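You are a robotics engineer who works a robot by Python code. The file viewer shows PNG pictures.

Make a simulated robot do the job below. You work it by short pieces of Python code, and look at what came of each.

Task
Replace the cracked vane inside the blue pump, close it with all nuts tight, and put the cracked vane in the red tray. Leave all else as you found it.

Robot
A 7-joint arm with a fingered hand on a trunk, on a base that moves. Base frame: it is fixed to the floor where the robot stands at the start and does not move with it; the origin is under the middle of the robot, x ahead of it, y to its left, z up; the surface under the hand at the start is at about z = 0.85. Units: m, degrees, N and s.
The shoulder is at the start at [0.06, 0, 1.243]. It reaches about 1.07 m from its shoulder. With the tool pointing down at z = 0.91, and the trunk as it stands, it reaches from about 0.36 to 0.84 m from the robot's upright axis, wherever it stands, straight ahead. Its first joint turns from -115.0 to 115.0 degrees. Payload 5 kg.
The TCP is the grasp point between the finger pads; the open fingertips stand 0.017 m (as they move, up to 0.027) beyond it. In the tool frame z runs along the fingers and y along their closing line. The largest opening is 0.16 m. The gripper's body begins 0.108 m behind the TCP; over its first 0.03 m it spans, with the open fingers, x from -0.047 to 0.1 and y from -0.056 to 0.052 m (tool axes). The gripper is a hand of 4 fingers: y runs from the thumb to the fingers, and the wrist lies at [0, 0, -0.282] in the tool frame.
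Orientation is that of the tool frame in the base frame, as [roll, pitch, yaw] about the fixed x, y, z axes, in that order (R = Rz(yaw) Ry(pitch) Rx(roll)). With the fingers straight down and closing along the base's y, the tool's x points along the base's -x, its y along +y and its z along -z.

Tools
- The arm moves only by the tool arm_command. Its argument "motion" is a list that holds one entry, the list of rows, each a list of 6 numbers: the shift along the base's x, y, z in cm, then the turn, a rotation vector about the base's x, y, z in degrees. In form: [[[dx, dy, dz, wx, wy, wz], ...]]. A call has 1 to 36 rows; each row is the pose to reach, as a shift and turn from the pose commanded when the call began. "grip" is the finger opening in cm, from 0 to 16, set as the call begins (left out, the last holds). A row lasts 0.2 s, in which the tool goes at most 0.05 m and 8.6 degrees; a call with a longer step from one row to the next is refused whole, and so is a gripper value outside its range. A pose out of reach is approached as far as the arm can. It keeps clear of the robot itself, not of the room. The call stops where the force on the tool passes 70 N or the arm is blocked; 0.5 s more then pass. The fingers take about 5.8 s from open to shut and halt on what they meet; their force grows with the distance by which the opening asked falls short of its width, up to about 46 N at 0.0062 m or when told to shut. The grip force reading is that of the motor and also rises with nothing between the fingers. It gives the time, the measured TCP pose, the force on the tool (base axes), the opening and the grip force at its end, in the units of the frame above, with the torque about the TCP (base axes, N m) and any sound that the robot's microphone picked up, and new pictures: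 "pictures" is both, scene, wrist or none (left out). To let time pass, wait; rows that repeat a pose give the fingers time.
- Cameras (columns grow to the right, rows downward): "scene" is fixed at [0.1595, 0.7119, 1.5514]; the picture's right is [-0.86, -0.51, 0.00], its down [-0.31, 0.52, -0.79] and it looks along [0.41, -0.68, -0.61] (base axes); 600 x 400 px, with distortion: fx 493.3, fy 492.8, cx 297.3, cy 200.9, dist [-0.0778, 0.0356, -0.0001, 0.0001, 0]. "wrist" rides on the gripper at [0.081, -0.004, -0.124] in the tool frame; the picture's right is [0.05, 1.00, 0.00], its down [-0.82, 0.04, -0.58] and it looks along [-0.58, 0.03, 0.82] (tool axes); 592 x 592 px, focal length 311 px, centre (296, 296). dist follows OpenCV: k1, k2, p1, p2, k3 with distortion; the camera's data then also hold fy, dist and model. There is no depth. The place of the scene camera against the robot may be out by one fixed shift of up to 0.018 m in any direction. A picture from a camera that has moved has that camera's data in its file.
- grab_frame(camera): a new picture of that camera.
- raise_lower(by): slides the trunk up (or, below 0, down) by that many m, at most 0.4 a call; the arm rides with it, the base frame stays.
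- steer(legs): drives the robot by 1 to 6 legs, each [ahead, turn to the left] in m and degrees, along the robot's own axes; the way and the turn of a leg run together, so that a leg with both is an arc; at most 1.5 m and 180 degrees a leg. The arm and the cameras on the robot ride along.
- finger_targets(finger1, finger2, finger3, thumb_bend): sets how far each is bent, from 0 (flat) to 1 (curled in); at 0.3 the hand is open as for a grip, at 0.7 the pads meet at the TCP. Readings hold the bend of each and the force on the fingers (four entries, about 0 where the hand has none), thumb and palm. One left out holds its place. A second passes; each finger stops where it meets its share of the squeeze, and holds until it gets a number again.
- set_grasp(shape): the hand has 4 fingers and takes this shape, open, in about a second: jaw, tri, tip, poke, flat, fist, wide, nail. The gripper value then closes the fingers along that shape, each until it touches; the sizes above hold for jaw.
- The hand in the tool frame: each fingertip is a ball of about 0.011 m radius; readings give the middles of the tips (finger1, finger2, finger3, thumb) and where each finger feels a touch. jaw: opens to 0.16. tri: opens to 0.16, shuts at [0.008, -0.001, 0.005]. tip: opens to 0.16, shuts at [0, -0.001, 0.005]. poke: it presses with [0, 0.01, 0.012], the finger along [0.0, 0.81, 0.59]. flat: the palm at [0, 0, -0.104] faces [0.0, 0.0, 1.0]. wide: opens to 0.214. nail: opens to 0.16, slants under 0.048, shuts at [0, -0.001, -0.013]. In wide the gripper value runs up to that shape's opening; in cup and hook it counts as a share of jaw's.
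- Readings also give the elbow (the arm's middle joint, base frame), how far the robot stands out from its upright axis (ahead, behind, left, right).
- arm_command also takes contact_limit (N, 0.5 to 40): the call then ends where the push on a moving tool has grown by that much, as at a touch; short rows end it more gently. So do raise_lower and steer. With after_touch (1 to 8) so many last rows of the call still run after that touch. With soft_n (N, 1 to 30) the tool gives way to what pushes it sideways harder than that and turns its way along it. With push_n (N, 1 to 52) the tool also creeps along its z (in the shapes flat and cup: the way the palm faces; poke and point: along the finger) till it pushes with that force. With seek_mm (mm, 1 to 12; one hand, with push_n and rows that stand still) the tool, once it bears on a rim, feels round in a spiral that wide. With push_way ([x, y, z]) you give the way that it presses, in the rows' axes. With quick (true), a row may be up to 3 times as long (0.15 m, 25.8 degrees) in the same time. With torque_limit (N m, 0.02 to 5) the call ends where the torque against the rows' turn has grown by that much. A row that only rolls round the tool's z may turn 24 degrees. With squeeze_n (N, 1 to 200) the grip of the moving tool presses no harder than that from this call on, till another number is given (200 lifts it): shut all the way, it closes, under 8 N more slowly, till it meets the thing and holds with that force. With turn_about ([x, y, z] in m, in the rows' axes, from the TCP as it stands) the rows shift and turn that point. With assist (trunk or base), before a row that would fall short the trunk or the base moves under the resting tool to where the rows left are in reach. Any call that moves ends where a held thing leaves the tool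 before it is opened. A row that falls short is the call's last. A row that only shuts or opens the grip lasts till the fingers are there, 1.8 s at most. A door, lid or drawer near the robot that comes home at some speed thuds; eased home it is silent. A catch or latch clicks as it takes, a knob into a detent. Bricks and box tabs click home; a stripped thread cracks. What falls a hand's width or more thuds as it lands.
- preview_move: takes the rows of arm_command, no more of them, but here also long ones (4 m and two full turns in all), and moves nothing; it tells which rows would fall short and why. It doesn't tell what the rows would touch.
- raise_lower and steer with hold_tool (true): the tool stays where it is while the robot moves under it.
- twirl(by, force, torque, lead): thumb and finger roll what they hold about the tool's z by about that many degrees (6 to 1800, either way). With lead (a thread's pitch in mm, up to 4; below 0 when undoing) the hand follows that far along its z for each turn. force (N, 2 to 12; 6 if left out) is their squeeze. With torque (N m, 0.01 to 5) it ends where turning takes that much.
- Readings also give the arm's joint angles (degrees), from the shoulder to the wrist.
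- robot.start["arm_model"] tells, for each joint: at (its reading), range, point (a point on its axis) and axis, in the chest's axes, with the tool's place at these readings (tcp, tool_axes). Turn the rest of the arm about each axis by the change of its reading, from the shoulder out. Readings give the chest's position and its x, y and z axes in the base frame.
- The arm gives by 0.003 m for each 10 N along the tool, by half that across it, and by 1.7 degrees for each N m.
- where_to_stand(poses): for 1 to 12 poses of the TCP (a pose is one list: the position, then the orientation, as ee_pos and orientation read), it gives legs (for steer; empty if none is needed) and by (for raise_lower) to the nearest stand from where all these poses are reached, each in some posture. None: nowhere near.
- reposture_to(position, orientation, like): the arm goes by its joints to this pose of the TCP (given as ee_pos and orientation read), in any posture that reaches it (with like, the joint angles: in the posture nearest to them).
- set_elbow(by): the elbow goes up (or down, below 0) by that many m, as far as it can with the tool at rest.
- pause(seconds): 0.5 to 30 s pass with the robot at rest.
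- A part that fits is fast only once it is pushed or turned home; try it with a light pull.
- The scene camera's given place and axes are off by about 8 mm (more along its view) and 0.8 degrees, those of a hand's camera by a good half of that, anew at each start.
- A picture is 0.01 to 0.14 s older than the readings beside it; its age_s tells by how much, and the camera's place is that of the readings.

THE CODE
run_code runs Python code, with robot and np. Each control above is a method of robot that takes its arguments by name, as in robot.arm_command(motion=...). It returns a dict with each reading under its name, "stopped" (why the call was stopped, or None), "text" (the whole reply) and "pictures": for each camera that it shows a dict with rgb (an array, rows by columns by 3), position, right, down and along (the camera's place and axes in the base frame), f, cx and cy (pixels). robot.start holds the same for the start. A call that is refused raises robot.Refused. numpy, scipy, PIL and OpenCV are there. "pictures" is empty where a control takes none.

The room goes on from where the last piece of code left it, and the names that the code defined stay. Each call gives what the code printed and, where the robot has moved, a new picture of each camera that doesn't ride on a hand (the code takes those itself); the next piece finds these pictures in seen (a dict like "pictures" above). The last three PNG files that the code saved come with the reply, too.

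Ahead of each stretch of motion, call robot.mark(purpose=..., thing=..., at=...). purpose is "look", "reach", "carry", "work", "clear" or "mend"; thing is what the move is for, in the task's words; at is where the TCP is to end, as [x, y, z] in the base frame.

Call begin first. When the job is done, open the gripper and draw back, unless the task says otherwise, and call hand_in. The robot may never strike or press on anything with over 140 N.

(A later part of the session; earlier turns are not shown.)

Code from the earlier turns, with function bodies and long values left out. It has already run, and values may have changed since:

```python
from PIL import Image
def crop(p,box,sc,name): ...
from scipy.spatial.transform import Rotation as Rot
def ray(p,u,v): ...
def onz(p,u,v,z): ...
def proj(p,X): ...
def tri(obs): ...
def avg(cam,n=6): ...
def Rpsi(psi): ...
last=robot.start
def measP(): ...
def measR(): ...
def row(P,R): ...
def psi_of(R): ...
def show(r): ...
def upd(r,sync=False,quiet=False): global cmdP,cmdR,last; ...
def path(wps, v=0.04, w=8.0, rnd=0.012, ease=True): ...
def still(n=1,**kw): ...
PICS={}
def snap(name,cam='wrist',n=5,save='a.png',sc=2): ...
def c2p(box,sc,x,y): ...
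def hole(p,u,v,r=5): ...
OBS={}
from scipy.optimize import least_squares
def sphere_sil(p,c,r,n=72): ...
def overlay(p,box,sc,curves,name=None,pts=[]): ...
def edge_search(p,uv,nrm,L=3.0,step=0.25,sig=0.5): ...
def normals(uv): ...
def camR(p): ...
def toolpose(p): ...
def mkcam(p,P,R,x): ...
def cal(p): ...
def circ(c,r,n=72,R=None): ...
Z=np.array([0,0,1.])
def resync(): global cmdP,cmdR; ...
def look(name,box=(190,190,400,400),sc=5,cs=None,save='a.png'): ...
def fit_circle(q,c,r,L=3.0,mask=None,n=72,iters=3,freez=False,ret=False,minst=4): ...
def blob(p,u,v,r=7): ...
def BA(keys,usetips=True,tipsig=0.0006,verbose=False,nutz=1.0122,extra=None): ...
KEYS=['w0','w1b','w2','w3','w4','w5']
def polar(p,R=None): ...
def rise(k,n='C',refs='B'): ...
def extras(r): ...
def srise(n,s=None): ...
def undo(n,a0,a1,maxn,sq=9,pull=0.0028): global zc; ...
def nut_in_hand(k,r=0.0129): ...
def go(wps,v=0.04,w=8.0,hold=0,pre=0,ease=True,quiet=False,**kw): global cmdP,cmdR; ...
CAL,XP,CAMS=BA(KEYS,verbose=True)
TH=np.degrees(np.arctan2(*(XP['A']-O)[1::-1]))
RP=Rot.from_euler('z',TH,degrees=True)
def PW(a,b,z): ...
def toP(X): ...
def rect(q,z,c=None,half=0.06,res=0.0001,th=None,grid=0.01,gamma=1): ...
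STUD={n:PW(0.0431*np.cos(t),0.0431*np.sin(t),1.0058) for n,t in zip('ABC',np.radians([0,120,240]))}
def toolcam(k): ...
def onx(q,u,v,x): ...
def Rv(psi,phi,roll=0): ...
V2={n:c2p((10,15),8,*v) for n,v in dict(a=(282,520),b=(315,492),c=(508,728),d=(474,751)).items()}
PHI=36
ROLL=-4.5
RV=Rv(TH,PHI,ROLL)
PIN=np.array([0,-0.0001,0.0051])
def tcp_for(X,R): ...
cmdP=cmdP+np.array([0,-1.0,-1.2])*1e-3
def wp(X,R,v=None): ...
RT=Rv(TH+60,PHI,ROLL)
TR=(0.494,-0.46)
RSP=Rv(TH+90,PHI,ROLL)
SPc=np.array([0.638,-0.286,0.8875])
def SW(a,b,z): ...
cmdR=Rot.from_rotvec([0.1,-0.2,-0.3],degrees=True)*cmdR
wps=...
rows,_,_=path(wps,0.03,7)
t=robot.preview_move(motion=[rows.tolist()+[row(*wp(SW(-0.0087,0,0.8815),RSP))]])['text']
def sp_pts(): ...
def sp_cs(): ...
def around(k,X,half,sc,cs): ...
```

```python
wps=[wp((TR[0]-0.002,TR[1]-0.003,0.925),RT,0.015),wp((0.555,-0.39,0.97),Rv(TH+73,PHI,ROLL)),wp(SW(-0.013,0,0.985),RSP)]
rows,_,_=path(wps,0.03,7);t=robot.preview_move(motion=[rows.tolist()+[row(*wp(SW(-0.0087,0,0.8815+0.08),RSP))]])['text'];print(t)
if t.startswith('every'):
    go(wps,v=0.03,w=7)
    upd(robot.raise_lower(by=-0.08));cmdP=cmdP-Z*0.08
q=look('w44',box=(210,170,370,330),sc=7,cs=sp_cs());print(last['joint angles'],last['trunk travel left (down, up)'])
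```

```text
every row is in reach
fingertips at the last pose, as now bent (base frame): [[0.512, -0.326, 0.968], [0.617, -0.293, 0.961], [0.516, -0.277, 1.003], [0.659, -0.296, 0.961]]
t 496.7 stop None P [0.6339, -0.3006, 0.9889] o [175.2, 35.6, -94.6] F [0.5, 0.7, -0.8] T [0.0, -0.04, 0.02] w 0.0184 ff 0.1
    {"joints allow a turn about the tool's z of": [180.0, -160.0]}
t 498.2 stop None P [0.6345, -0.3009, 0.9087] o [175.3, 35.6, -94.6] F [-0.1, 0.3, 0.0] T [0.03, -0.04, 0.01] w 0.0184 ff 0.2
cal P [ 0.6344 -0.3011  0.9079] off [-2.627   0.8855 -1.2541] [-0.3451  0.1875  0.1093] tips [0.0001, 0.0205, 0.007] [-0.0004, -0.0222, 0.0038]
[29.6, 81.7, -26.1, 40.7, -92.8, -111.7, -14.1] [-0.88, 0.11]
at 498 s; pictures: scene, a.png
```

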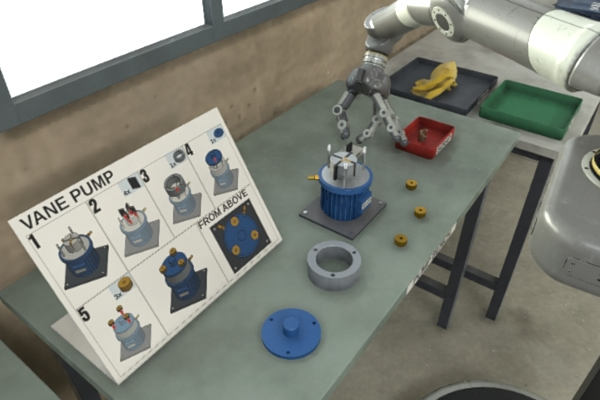

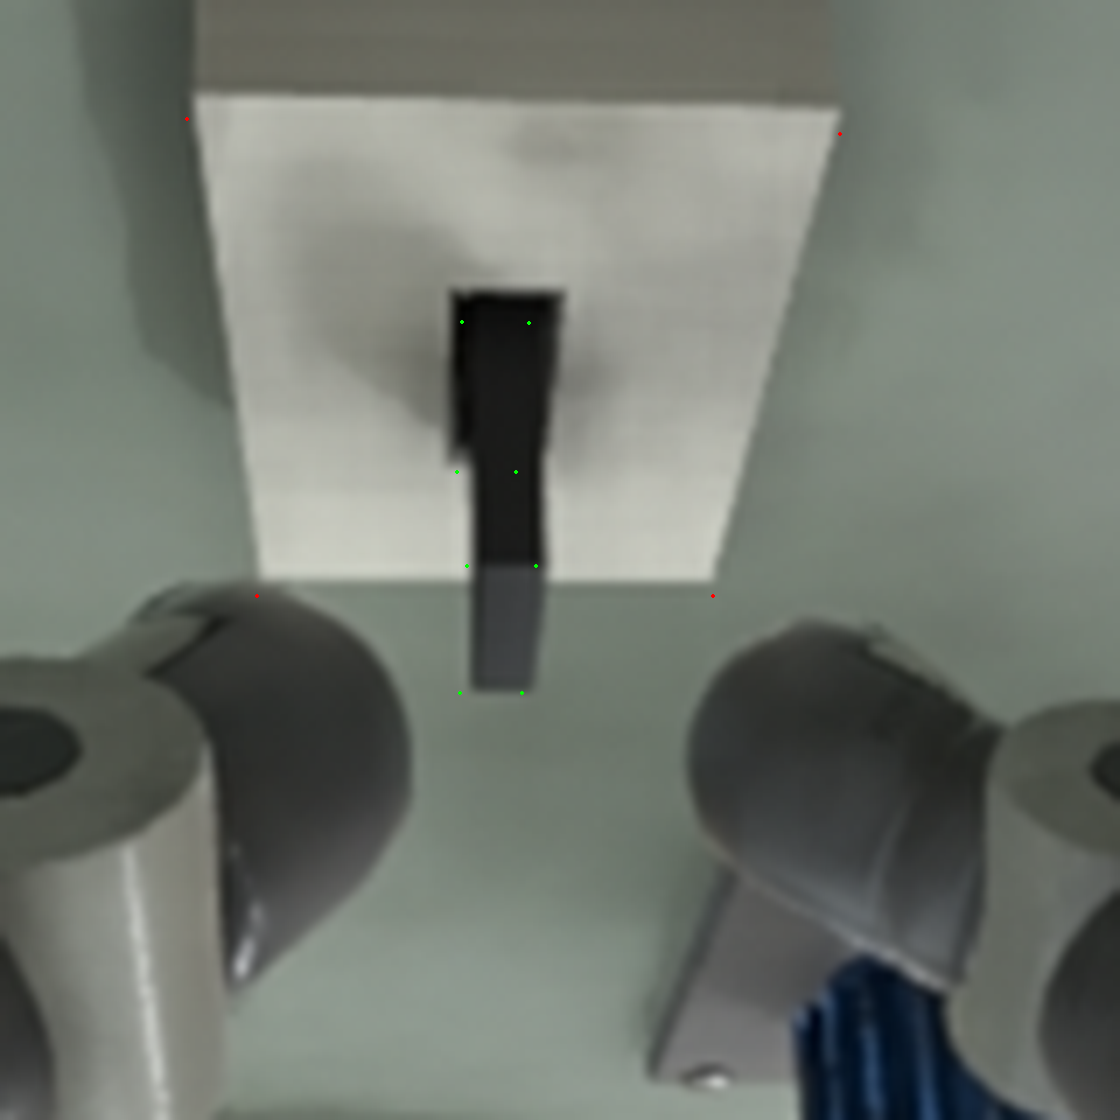

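```python
OBS['w44']={n:c2p((210,170),7,*v) for n,v in dict(h4=(193,93),h1=(842,107),h3=(260,580),h2=(713,582),va=(476,566),vb=(547,566),vd=(471,691),vc=(534,691)).items()}
OBS['w2'].update({'v'+n:V2[n] for n in 'abcd'})
OBS['w15'].update({n:c2p((180,305),14,*v) for n,v in dict(va=(356,688),vd=(520,562),vb=(322,660)).items()})
OBS['w0'].update({n:c2p((305,320),14,*v) for n,v in dict(va=(438,541),vd=(626,555)).items()})
KEYS.append('w44')
ex=lambda X:np.array([X['va'][2]-X['vb'][2],X['va'][2]-X['vc'][2],X['va'][2]-X['vd'][2]])/0.0001
CAL2,XP2,CAMS2=BA(KEYS,verbose=True,extra=ex)
q=CAMS2['w44'];V=np.array([onz(q,*OBS['w44']['v'+n],XP2['va'][2]) for n in 'abcd']);print(V)
o=(V[0]+V[1])/2;i=(V[2]+V[3])/2;print(o,i,np.linalg.norm(i-o),np.degrees(np.arctan2(*(i-o)[1::-1])),np.linalg.norm(V[0]-V[1]),q['P']-cmdP,(q['R']*cmdR.inv()).as_rotvec(degrees=True))
```

```text
cost 82.81473157423262 dof 218 cam [ 1.5563  4.8106 -4.8818] [ 0.4738 -0.3918  0.2657] sd [0.3261 0.3322 0.5188] [0.056  0.0738 0.0743] rad [0.0104 0.0124]
A [ 0.5866 -0.0819  1.0114] [0.2351 0.2176 0.3952]
B [ 0.5256 -0.0397  1.0113] [0.2269 0.2941 0.403 ]
C [ 0.5196 -0.1136  1.0114] [0.2089 0.2084 0.4062]
L1 [ 0.4426 -0.4002  0.8783] [0.6789 0.6118 1.3051]
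L2 [ 0.4412 -0.3998  0.8572] [0.6943 0.6361 1.4066]
b1 [ 0.4799 -0.1371  0.8604] [0.3425 0.3283 0.7595]
b2 [ 0.5974 -0.1467  0.8604] [0.3879 0.2818 0.7597]
b3 [ 0.4902 -0.0096  0.8604] [0.3263 0.4696 0.7611]
h1 [ 0.6123 -0.3194  0.8649] [0.3608 0.4237 0.4069]
h2 [ 0.6177 -0.2492  0.8649] [0.3467 0.4158 0.4137]
h3 [ 0.6623 -0.2525  0.8649] [0.349  0.4378 0.413 ]
h4 [ 0.6565 -0.3229  0.8649] [0.3701 0.4623 0.4117]
va [ 0.639  -0.2975  0.8876] [0.337  0.4389 0.3989]
vb [ 0.6339 -0.297   0.8876] [0.3372 0.4412 0.4027]
vc [ 0.6356 -0.2743  0.8876] [0.3396 0.4364 0.4053]
vd [ 0.6406 -0.2749  0.8876] [0.3303 0.4264 0.4038]
[[ 0.0762  0.0052  0.1752  0.6626 -1.0017  0.5358]
 [-0.0226 -0.025  -0.1047  0.0111  0.9617 -1.2236]
 [ 0.0638 -0.1645  0.1926  1.0393  0.5265 -0.2518]
 [ 0.1037 -0.3566  0.0146 -0.847   0.083  -0.4178]
 [-0.3485 -0.381  -0.181  -0.0147 -0.6094 -0.3182]
 [-0.1611  0.7873  0.2514 -0.5185 -0.4163  0.6224]
 [ 0.1568  0.0402 -0.3466  0.2999  0.4936  0.0337]
 [ 0.1317  0.0943  0.1987  0.0548 -0.255   0.0191]]
[[ 0.3427  0.2385  0.3197]
 [ 0.142   0.5047 -0.2341]
 [ 0.298  -0.1772  0.1235]
 [-0.2965 -0.1358 -0.121 ]
 [ 0.0205  0.3159  0.0833]
 [-0.6999  0.0014 -0.4235]]
[[ 0.6392 -0.2974  0.8876]
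 [ 0.6338 -0.297   0.8876]
 [ 0.6355 -0.2745  0.8876]
 [ 0.6408 -0.2749  0.8876]]
[ 0.6365 -0.2972  0.8876] [ 0.6381 -0.2747  0.8876] 0.0225215664426199 85.90151006334133 0.005324441015527982 [-0.0025  0.001  -0.0011] [-0.3419  0.1729  0.1103]
at 498 s; pictures: none, as the robot has not moved
```

```python
CAL,XP,CAMS=CAL2,XP2,CAMS2
SPc=(o+i)/2
def sp_pts(): return np.array([SW(a,b,z) for a in(-0.0113,0.0113) for b in(-0.0026,0.0026) for z in(0.8649,SPc[2])])
cmdP=cmdP+np.array([-2.2,0.8,-0.9])*1e-3;cmdR=Rot.from_rotvec([-0.3,0.15,0.1],degrees=True)*cmdR
go([wp(SW(-0.0095,0,0.893),RSP,0.008),wp(SW(-0.0084,0,0.8816),RSP,0.005)],contact_limit=4)
q=look('w45',box=(210,170,370,330),sc=7,cs=sp_cs())
def toS(X): return Rot.from_euler('z',TH+90,degrees=True).inv().apply(np.array(X)-SPc)
print(toS(q['P']+q['R'].apply(PIN))*1e3)
```

```text
t 499.6 stop None P [0.6344, -0.2973, 0.8863] o [175.4, 36.4, -94.5] F [0.4, 0.4, -0.1] T [0.0, 0.03, 0.01] w 0.0184 ff 0.2
    {"joints allow a turn about the tool's z of": [180.0, -160.0]}
cal P [ 0.6353 -0.2971  0.8859] off [-1.4464  0.186   0.1728] [0.4239 0.0396 0.1197] tips [0.0001, 0.0205, 0.007] [-0.0004, -0.0222, 0.0038]
[-8.3005  1.4682 -5.8452]
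at 500 s; pictures: scene, a.png
```

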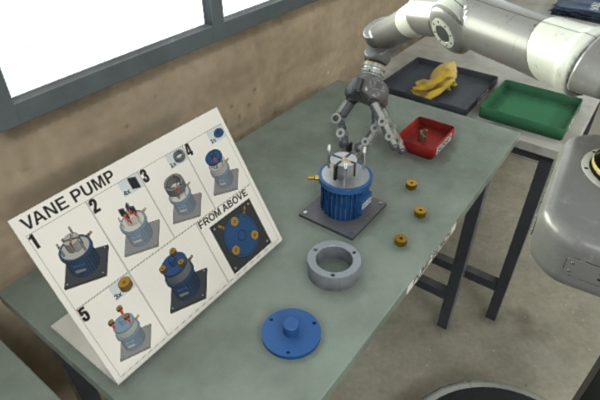

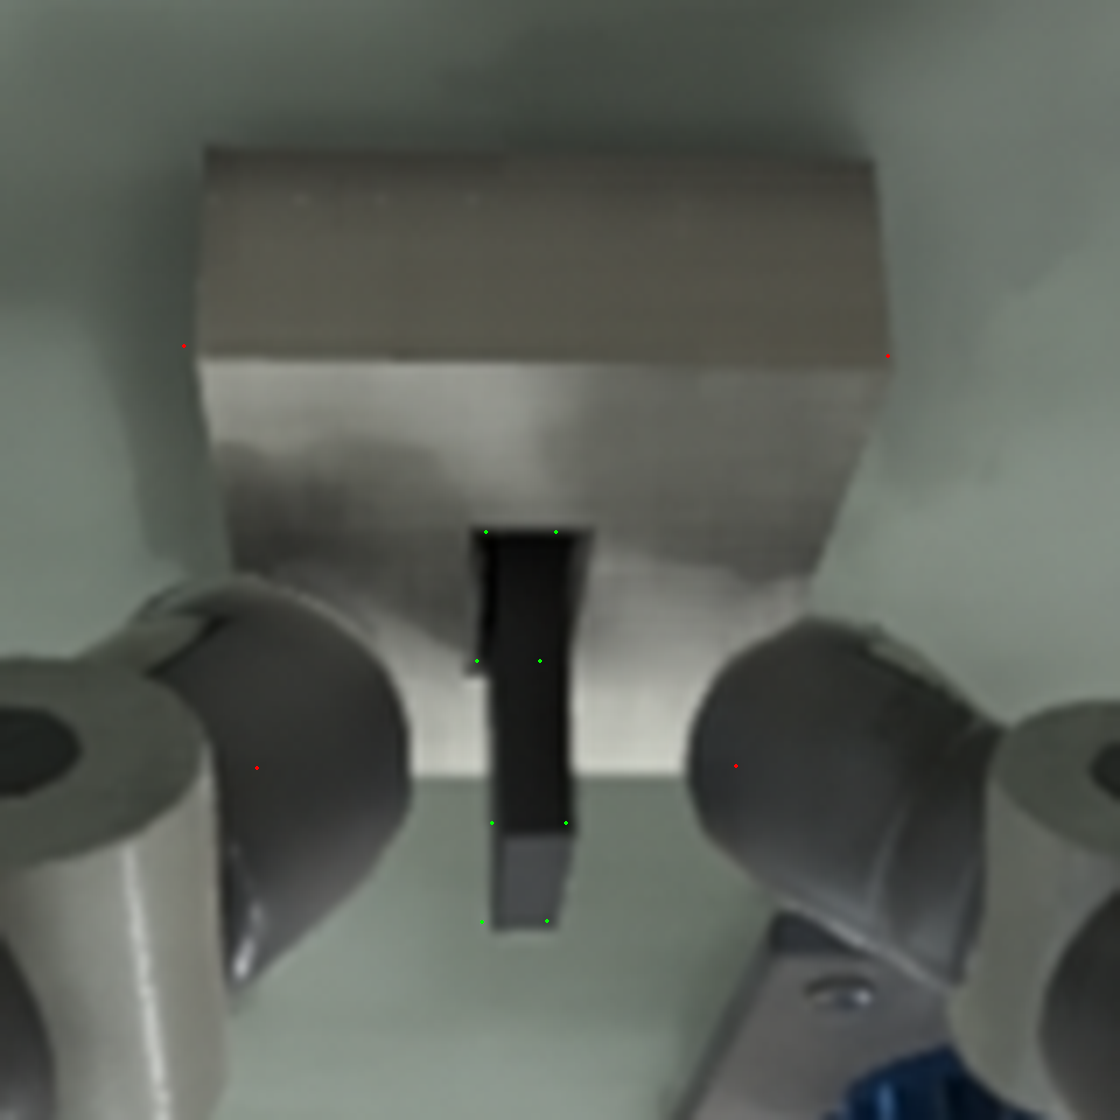

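```python
still(2,grip=0,squeeze_n=12)
q=look('w46',box=(210,170,370,330),sc=7,cs=sp_cs(),save=None);print(last['finger forces'])
if last.get('touch') and last['finger_force']>3.5:
    robot.mark(purpose='carry',thing='spare vane',at=list(tcp_for(PW(-0.032,0,0.979),RV)))
    upd(robot.raise_lower(by=0.10));cmdP=cmdP+Z*0.10
q=look('w47',box=(210,170,370,330),sc=7,cs=[])
Image.fromarray(np.hstack([overlay(PICS[k],(262,215,312,315),9,[]) for k in('w41','w46','w47')])).save('b.png')
```

```text
t 501.7 stop None P [0.6375, -0.2976, 0.8858] o [175.6, 36.5, -94.5] F [2.8, -0.7, -0.4] T [0.01, -0.06, 0.01] w 0.0046 ff 12.8
    {'mean force': [0.92, -0.07, -0.04], 'touch': [None, [0.0015, -0.0043, 0.0059], None, [0.0015, -0.015, 0.0094]], "joints allow a turn about the tool's z of": [180.0, -160.0]}
cal P [ 0.6373 -0.2976  0.8863] off [ 0.6109 -0.2518  0.55  ] [ 0.4487 -0.0806  0.0759] tips [-0.0002, 0.004, 0.0051] [-0.0001, -0.0211, 0.0043]
[0.0, 8.0, 0.0, 0.0, 10.6, 0.1]
t 503.4 stop None P [0.6367, -0.2972, 0.9861] o [175.5, 36.3, -94.6] F [-0.4, 0.0, -0.7] T [0.0, 0.01, -0.01] w 0.0036 ff 11.7
    {'touch': [None, [0.001, -0.0035, 0.0053], None, [-0.0014, -0.0087, 0.004]]}
cal P [ 0.6363 -0.2969  0.9861] off [-0.42    0.4402  0.3972] [ 0.3214 -0.0122  0.1173] tips [-0.0002, 0.004, 0.0051] [-0.0002, -0.0195, 0.0039]
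at 503 s; pictures: scene, a.png, b.png
```

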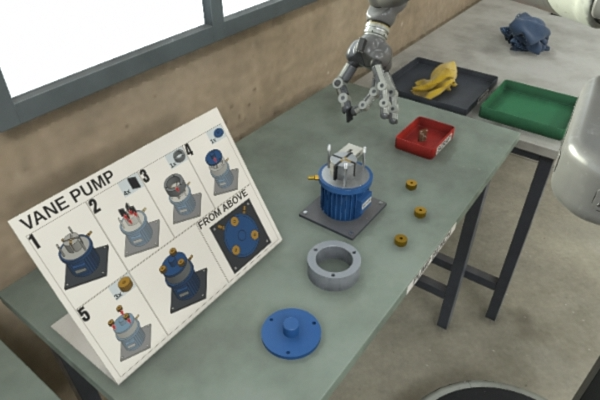

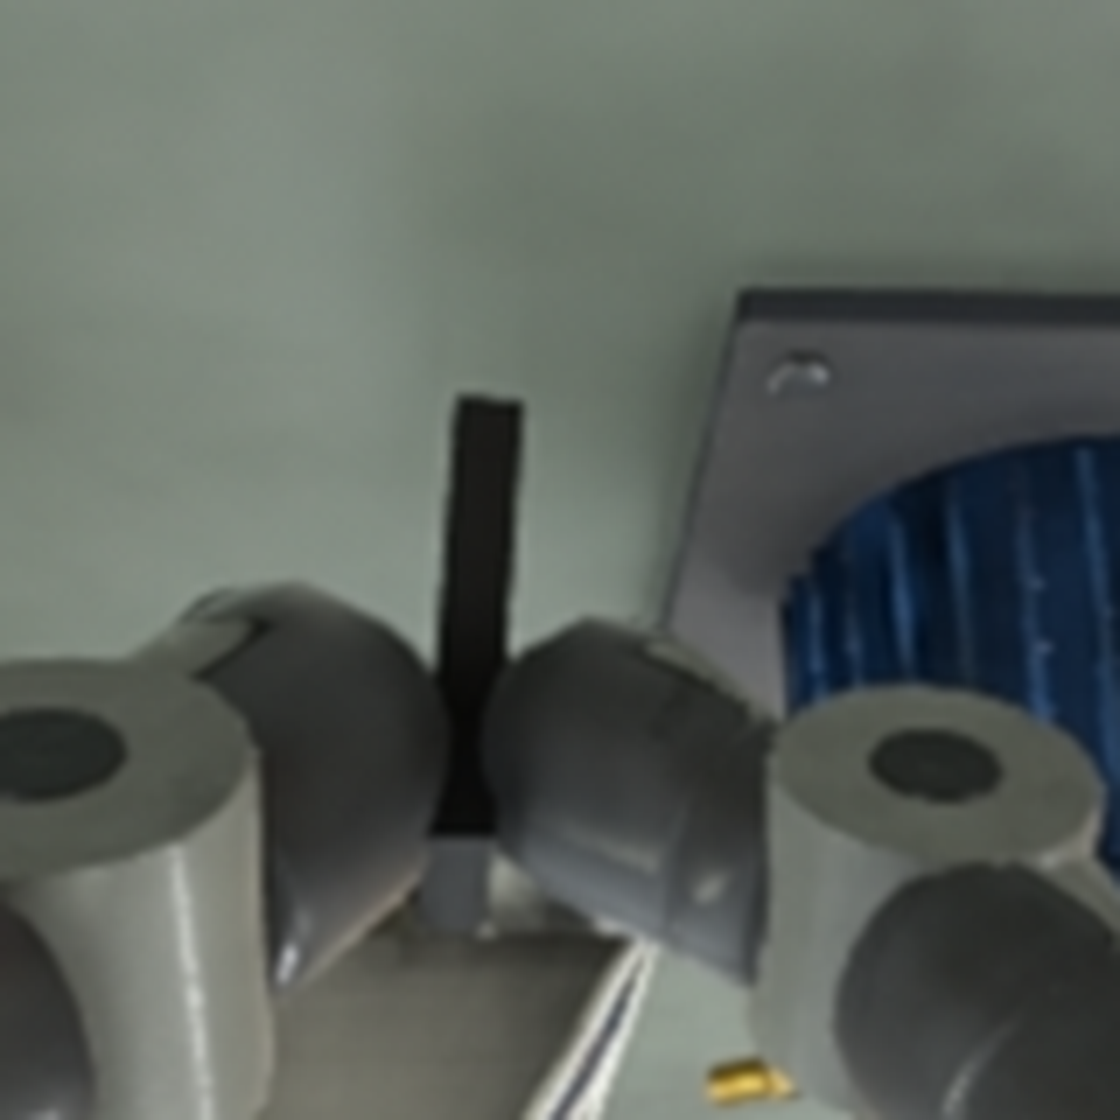

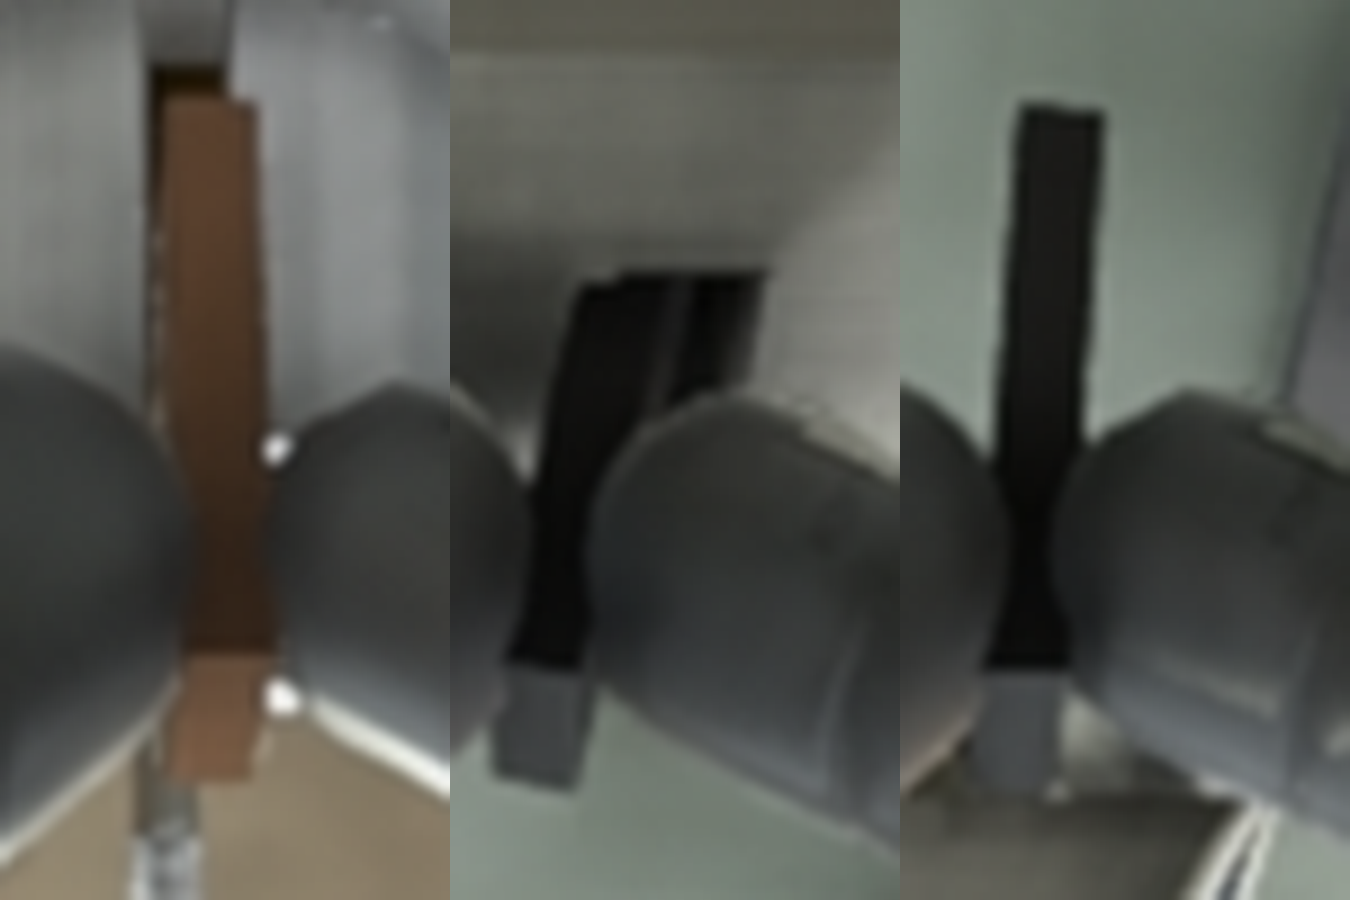

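```python
VL,VT,VH=0.0226,0.0053,0.035
# vane frame: origin at the middle of the outer top edge, x inward, z up
RVT0=RV.inv()*RP    # vane axes in the tool frame, as planned
def vane_fit(k,pts,x0=None,prior=True):
    q=toolcam(k);t0=PIN+RVT0.apply([-0.003,0,0.006])
    names=list(pts);M=np.array([dict(bl=(0,-VT/2,-VH),br=(0,VT/2,-VH),tl=(0,-VT/2,0),tr=(0,VT/2,0),il=(VL,-VT/2,0),ir=(VL,VT/2,0))[n] for n in names]);U=np.array([pts[n] for n in names])
    pose=lambda x:(t0+RVT0.apply(x[:3]),RVT0*Rot.from_rotvec(x[3:]))
    def f(x):
        t,R=pose(x);return np.concatenate([(proj(q,t+R.apply(M))-U).ravel()/0.3,[x[0]/0.0007,x[4]/0.03]])
    s=least_squares(f,np.zeros(6),x_scale=1e-3);print(k,'t',s.x[:3]*1e3,'rot',np.degrees(s.x[3:]),'res',np.round(s.fun,1));return pose(s.x)
B9=lambda x,y,j:c2p((262,215),9,x-450*j,y)
vane_fit('w41',dict(bl=B9(168,99,0),br=B9(257,101,0),tl=B9(184,656,0),tr=B9(279,656,0),il=B9(166,781,0),ir=B9(251,781,0)))
tV,RVT=vane_fit('w47',dict(bl=B9(1019,102,2),br=B9(1105,107,2),tl=B9(979,668,2),tr=B9(1075,670,2),il=B9(972,789,2),ir=B9(1056,792,2)))
def box_pts(t,R,n=12):
    s=np.linspace(0,1,n)[:,None];E=[]
    for b in(-VT/2,VT/2):
        c=np.array([(0,b,0),(VL,b,0),(VL,b,-VH),(0,b,-VH)])
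        for j in range(4): E.append(c[j]*(1-s)+c[(j+1)%4]*s)
    return t+R.apply(np.vstack(E))
overlay(toolcam('w47'),(255,215,305,315),12,[box_pts(tV,RVT)],'a.png')
RH=RP*RVT.inv();print((RH*RV.inv()).as_rotvec(degrees=True),tV)
def wv(X,R=None,v=None):
    R=RH if R is None else R;P=np.array(X)-R.apply(tV);return (P,R) if v is None else (P,R,v)
for a,z in((-0.0345,0.985),(-0.048,1.01),(-0.046,1.03),(-0.046,1.055)):
    P,R=wv(PW(a,0,z));print(a,z,np.linalg.norm(P+R.apply([0,0,-0.282])-[0.06,0,1.373]))
```

```text
w41 t [ 1.0254 -0.3428 -0.3539] rot [-0.2928  0.1917 -0.525 ] res [-0.1 -0.5  0.2 -0.8 -0.3  0.1  0.3 -0.1  0.   0.8 -0.1  0.4  1.5  0.1]
w47 t [ 0.3807 -6.0775  0.5999] rot [ 4.1116  0.7944 -0.9441] res [-1.  -0.6  0.8  0.4 -0.3 -0.9  0.3  0.8 -0.2 -0.3  0.4  0.6  0.5  0.5]
[-4.1619 -0.4641  0.9441] [-0.0018 -0.0056 -0.0022]
-0.0345 0.985 0.33227394718318987
-0.048 1.01 0.3086629576443094
-0.046 1.03 0.30195708216975703
-0.046 1.055 0.2929503199966689
at 503 s; pictures: a.png
```

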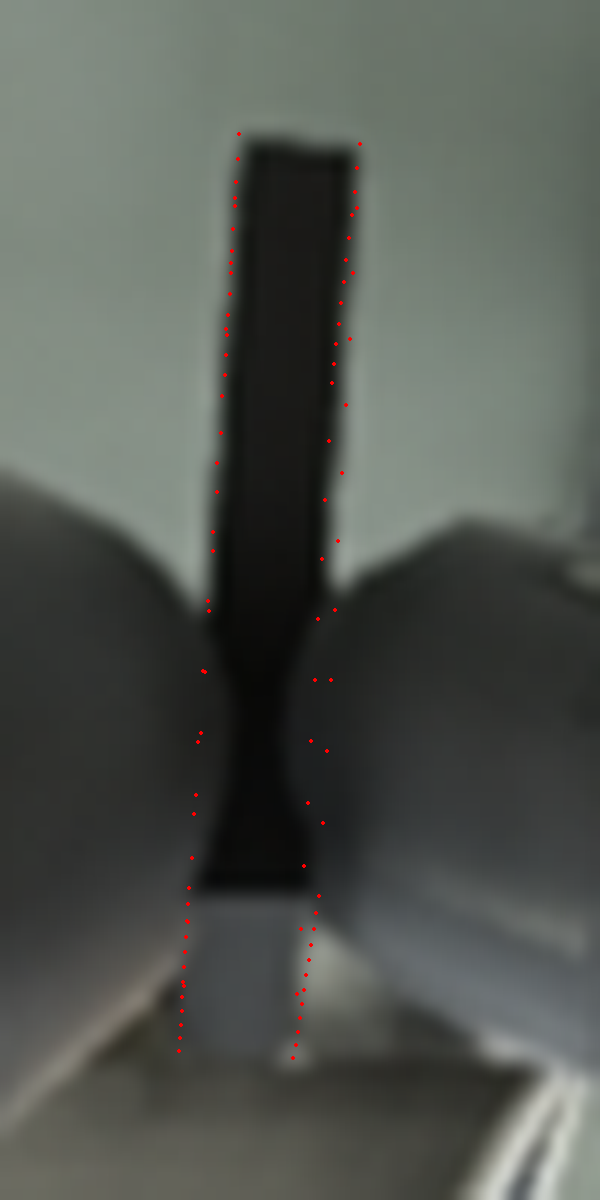

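```python
VT=0.0050
def rz(a): return Rot.from_euler('z',a,degrees=True)
def lean(a): return Rot.from_rotvec(RP.apply([0,a,0]),degrees=True)
wps=[wv((0.60,-0.27,1.04),rz(70)*RH),wv((0.52,-0.16,1.062),rz(25)*lean(6)*RH),wv(PW(-0.046,0,1.058),lean(7)*RH,0.025),wv(PW(-0.048,0,1.03),RH,0.012),wv(PW(-0.048,0,1.012),RH,0.008)]
rows,_,_=path(wps,0.03,7);t=robot.preview_move(motion=[rows.tolist()])['text'];print(t)
if t.startswith('every'): go(wps,v=0.03,w=7)
def pump_cs(): return [np.array(list(STUD.values())),np.array([PW(-0.0211,b,z) for b in(-0.0031,0.0031) for z in np.linspace(0.95,0.985,12)]),circ(PW(0.0065,0,0.9855),0.02775,60),circ(PW(0,0,0.9497),0.0505,90)]
q=look('w48',box=(190,170,380,360),sc=6.5,cs=pump_cs());print(last['fingertips'],last['joint angles'])
Image.fromarray(np.hstack([overlay(PICS[k],(255,205,305,315),12,[]) for k in('w47','w48')])).save('b.png')
```

```text
every row is in reach
fingertips at the last pose, as now bent (base frame): [[0.475, 0.028, 0.988], [0.498, -0.065, 1.006], [0.524, 0.026, 1.023], [0.497, -0.088, 1.007]]
t 507.5 stop None P [0.4944, -0.0669, 1.0099] o [-179.3, 36.6, 179.2] F [0.8, -0.8, 0.0] T [0.02, -0.02, -0.02] w 0.0036 ff 12.2
    {'touch': [None, [0.0001, -0.0033, 0.0048], None, [-0.0007, -0.0092, 0.0042]], "joints allow a turn about the tool's z of": [360.0, -180.0]}
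cal P [ 0.4948 -0.0664  1.0097] off [-1.2267  2.5394  0.6111] [-0.035   0.0429 -0.2228] tips [-0.0002, 0.004, 0.0051] [0.0001, -0.0192, 0.0029]
[[0.0296, 0.0964, 0.0043], [-0.0002, 0.004, 0.0051], [-0.0299, 0.0954, 0.0051], [0.0001, -0.0192, 0.0029]] [-19.5, 48.4, -30.0, 145.9, -6.3, -59.7, -46.5]
at 508 s; pictures: scene, a.png, b.png
```

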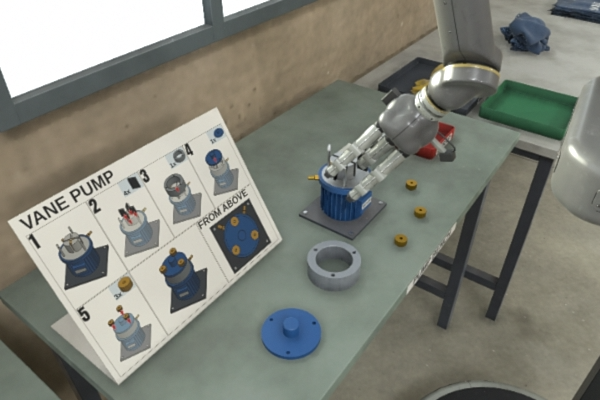

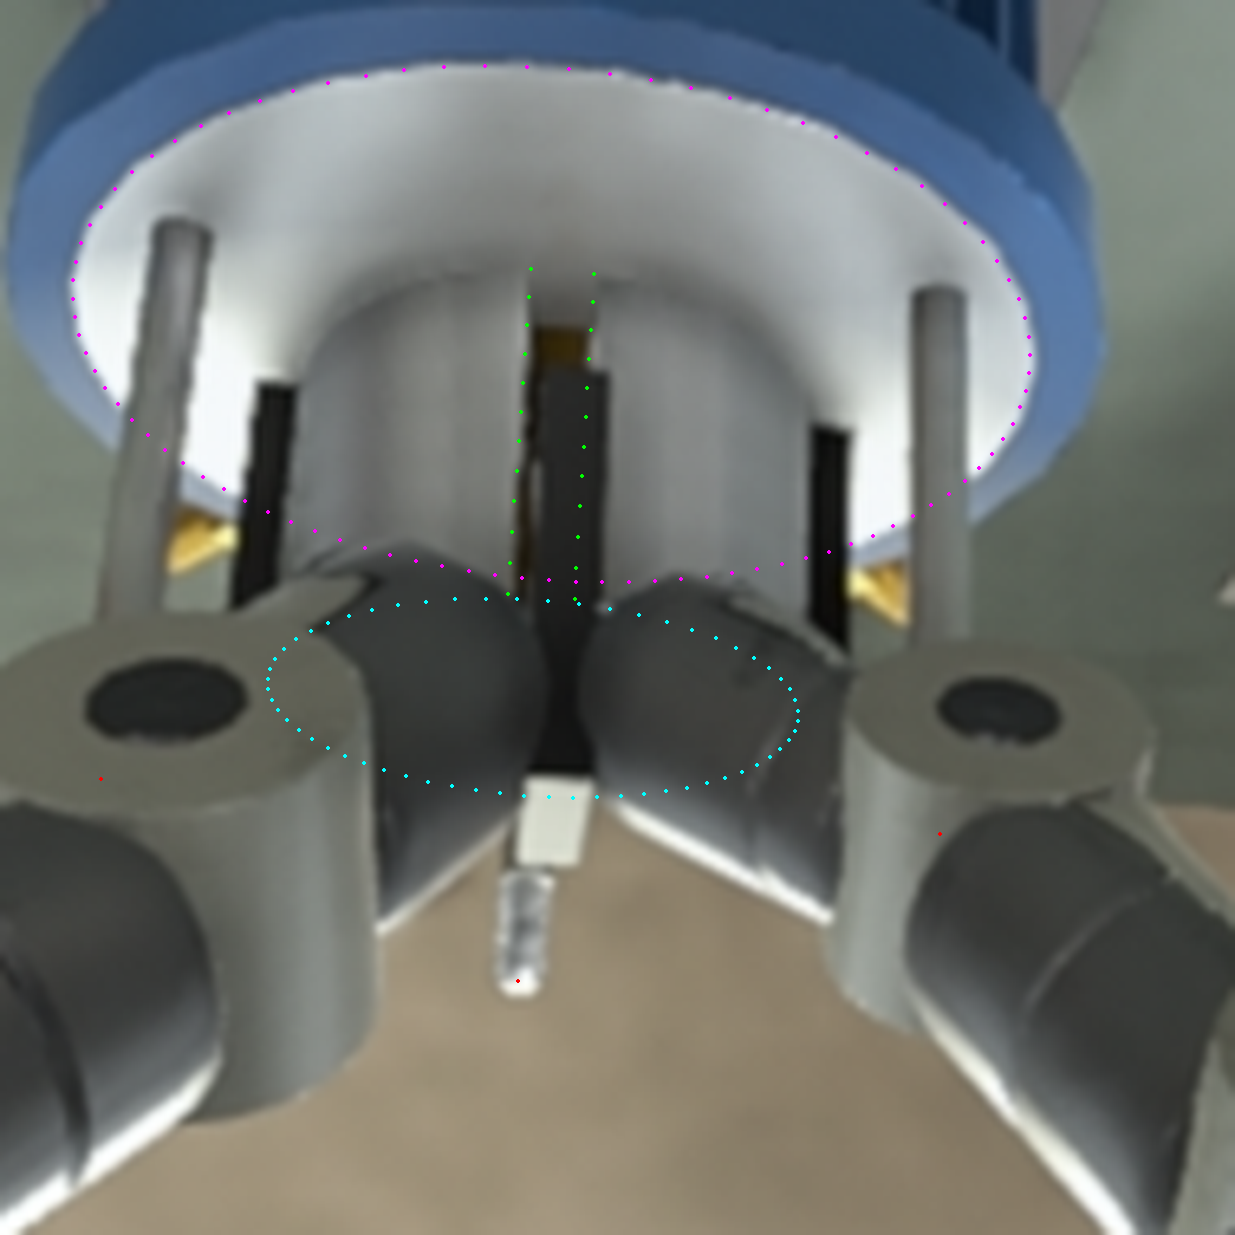

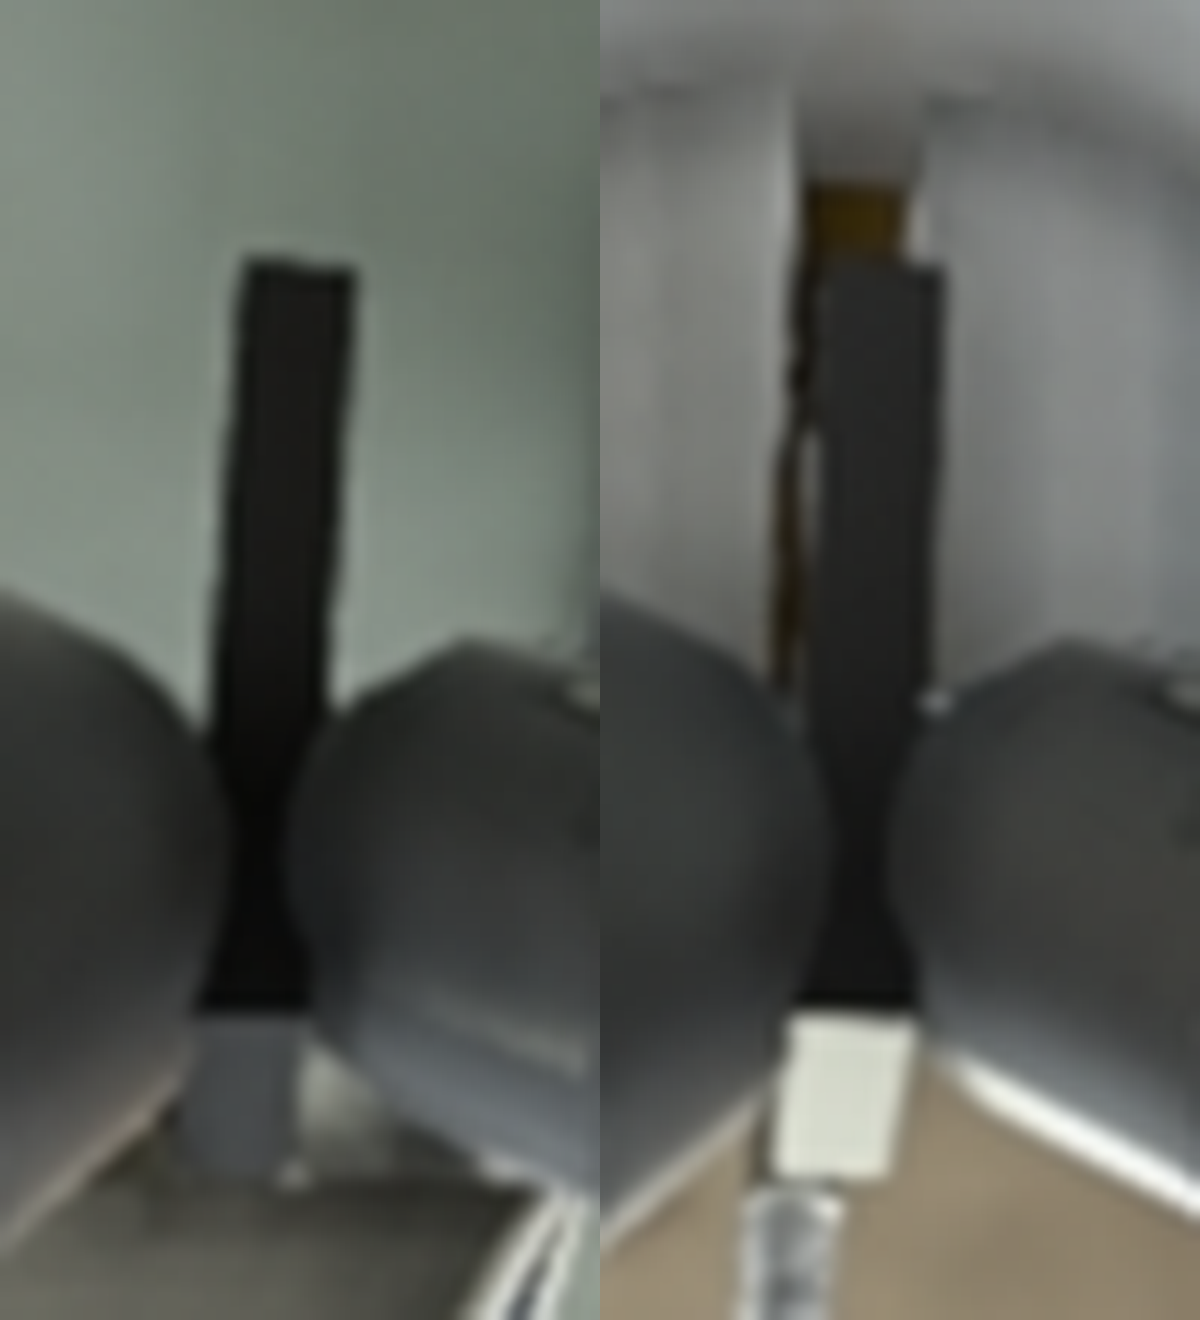

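```python
B12=lambda x,y,j:c2p((255,205),12,x-600*j,y)
tV,RVT=vane_fit('w48',dict(bl=B12(824,262,1),br=B12(944,266,1),tl=B12(789,1012,1),tr=B12(916,1016,1),il=B12(774,1177,1),ir=B12(890,1179,1)))
def vane_now(k):
    q=cal(k);t=q['P']+q['R'].apply(tV);R=q['R']*RVT
    print('corners (outer top, inner top, inner bottom, outer bottom)\n',np.round(np.array([toP(t+R.apply(c)) for c in((0,0,0),(VL,0,0),(VL,0,-VH),(0,0,-VH))])*1e3,1),'rot',(RP.inv()*R).as_rotvec(degrees=True));return t,R
t,R=vane_now('w48')
q=cal('w48');slot=lambda:[np.array([PW(a,b,z) for b in(-0.0032,0.0032) for z in np.linspace(0.95,0.9855,16)]) for a in(-0.0211,-0.012)]
overlay(q,(245,200,315,310),12,[box_pts(t,R)]+slot(),'a.png');RH=RP*RVT.inv()
```

```text
w48 t [ 0.4112 -6.1233  0.6815] rot [ 3.0501  0.4633 -1.3121] res [ 0.7 -1.  -0.9  0.2  0.6 -0.3 -0.6  0.4  1.2 -0.  -1.1  0.8  0.6  0.3]
corners (outer top, inner top, inner bottom, outer bottom)
 [[ -49.4    2.4 1012.7]
 [ -26.8    2.2 1012.8]
 [ -26.6    1.5  977.8]
 [ -49.2    1.7  977.7]] rot [-1.0952 -0.311  -0.5853]
at 508 s; pictures: a.png
```

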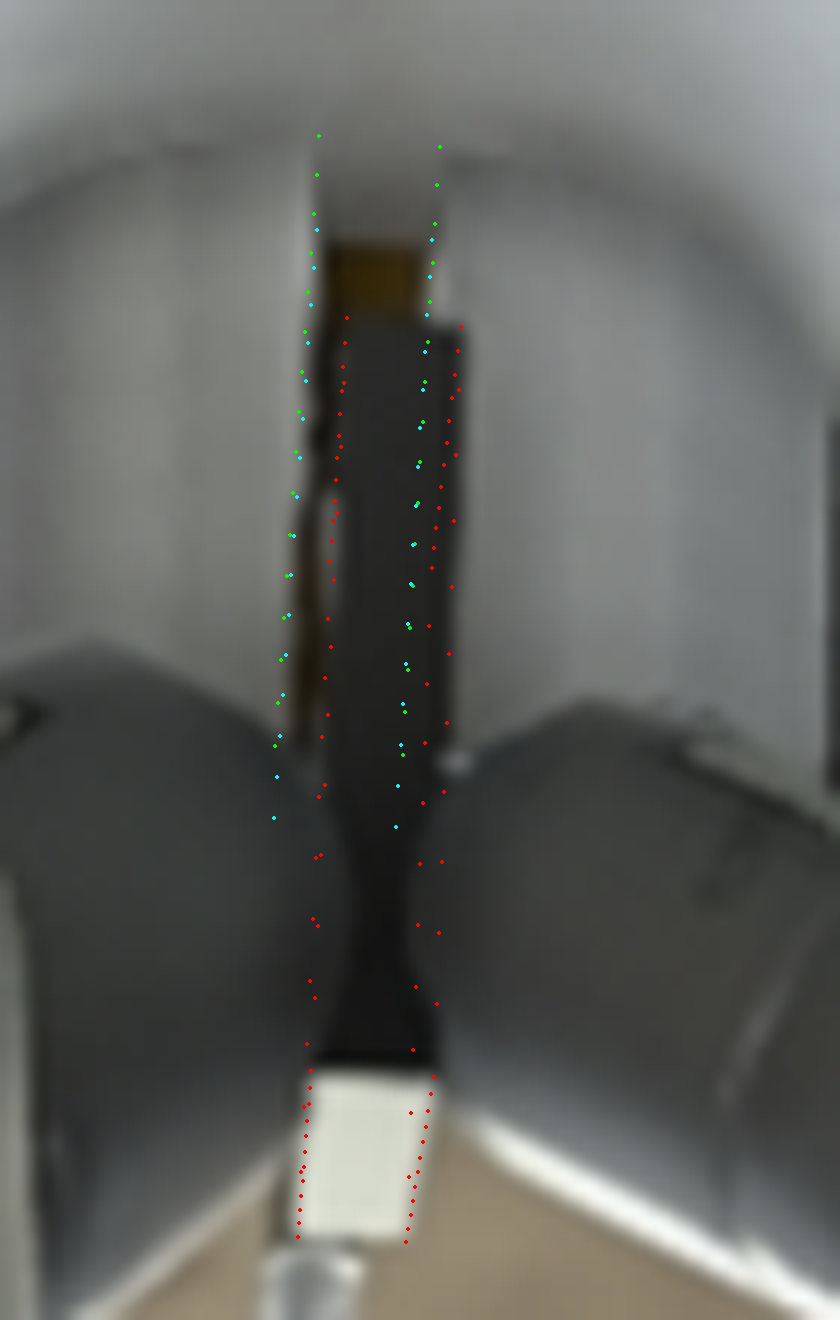

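```python
def loc(k,rs=0.003,zs=(0.953,0.972),studs='BC',verbose=True,disc=(200,340)):
    q=cal(k);d=np.zeros(3)
    def model(q):
        L=[]
        for n in studs:
            c=STUD[n];v=c-q['position'];s=np.array([-v[1],v[0],0]);s/=np.linalg.norm(s)
            for sg in(-1,1):
                X=np.array([[c[0],c[1],z] for z in np.linspace(*zs,14)])+sg*rs*s;L.append((X,X+Z*1e-3))
        t=np.radians(np.linspace(disc[0]-90,disc[1]-90,50));L.append((np.array([PW(0.0505*np.cos(a),0.0505*np.sin(a),0.9497) for a in t]),np.array([PW(0.0505*np.cos(a+.01),0.0505*np.sin(a+.01),0.9497) for a in t])))
        return np.vstack([l[0] for l in L]),np.vstack([l[1] for l in L])
    X,X2=model(q)
    for it in range(3):
        uv=proj(q,X-d);tg=proj(q,X2-d)-uv;tg/=np.linalg.norm(tg,axis=1)[:,None];n=np.stack([tg[:,1],-tg[:,0]],1);e,st=edge_search(q,uv,n,3 if it==0 else 1.8);m=st>5
        s=least_squares(lambda x:np.concatenate([((proj(q,X[m]-x)-e[m])*n[m]).sum(1)/0.4,x/0.0006]),d,loss='cauchy',f_scale=1.5,x_scale=1e-3);d=s.x
    if verbose: print(k,'pose shift (pump axes, mm)',RP.inv().apply(d)*1e3,m.sum(),np.median(np.abs(s.fun))*0.4)
    q['P']=q['P']+d;q['position']=q['position']+d;return q
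def vane_now(k):
    q=loc(k);t=q['P']+q['R'].apply(tV);R=q['R']*RVT
    print('corners (outer top, inner top, inner bottom, outer bottom)\n',np.round(np.array([toP(t+R.apply(c)) for c in((0,0,0),(VL,0,0),(VL,0,-VH),(0,0,-VH))])*1e3,1),'rot',(RP.inv()*R).as_rotvec(degrees=True));return q,t,R
tV0,RVT0_=tV,RVT
tV,RVT=vane_fit('w39',dict(bl=B9(185,109,0),br=B9(272,111,0),tl=B9(197,664,0),tr=B9(291,664,0),il=B9(186,794,0),ir=B9(274,794,0)));vane_now('w39')
tV,RVT=tV0,RVT0_
q,t,R=vane_now('w48');off=q['P']-cmdP;print(off)
cmdP=cmdP+0.7*off
go([wv(PW(-0.047,0,0.992),RH,0.008),wv(PW(-0.0458,0,0.9868),RH,0.004)],contact_limit=2.5)
snap('w49',save=None);q,t,R=vane_now('w49');print((q['P']-cmdP)*1e3)
Image.fromarray(np.hstack([overlay(q,(255,205,305,315),12,[]),overlay(q,(255,205,305,315),12,[box_pts(t,R)]+slot())])).save('a.png')
```

```text
w39 t [0.5563 0.2934 0.3027] rot [ 0.1779 -0.6435  1.132 ] res [ 0.4 -0.2 -0.3 -0.8  0.4  0.2 -0.5 -0.1  1.4  0.6 -1.4  0.2  0.8 -0.4]
w39 pose shift (pump axes, mm) [-0.0781  0.4308  0.1351] 97 0.2413144697682626
corners (outer top, inner top, inner bottom, outer bottom)
 [[-34.3   0.  984.9]
 [-11.7   0.4 985.2]
 [-11.3   0.5 950.2]
 [-33.9   0.1 949.9]] rot [ 0.12   -0.5592  1.0542]
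w48 pose shift (pump axes, mm) [-0.7758 -0.1995  1.0034] 106 0.23521482015698936
corners (outer top, inner top, inner bottom, outer bottom)
 [[ -50.2    2.2 1013.7]
 [ -27.6    2.  1013.8]
 [ -27.4    1.3  978.8]
 [ -50.     1.5  978.7]] rot [-1.0952 -0.311  -0.5853]
[-0.002   0.0024  0.0016]
t 509.2 stop None P [0.4976, -0.0702, 0.983] o [179.3, 36.6, 178.9] F [0.0, 0.4, 1.2] T [0.0, -0.01, 0.03] w 0.0036 ff 11.7
    {'touch': [None, [-0.0005, -0.0026, 0.0048], None, [-0.0005, -0.0088, 0.0038]], "joints allow a turn about the tool's z of": [360.0, -170.0]}
w49 pose shift (pump axes, mm) [ 0.4414 -0.0876  1.3833] 94 0.2799531743068904
corners (outer top, inner top, inner bottom, outer bottom)
 [[-45.8  -1.  987. ]
 [-23.2  -1.  987.1]
 [-23.1  -1.  952.1]
 [-45.7  -1.  952. ]] rot [-0.0222 -0.1829 -0.0433]
[-0.0374 -1.0117  0.1885]
at 509 s; pictures: scene, a.png
```

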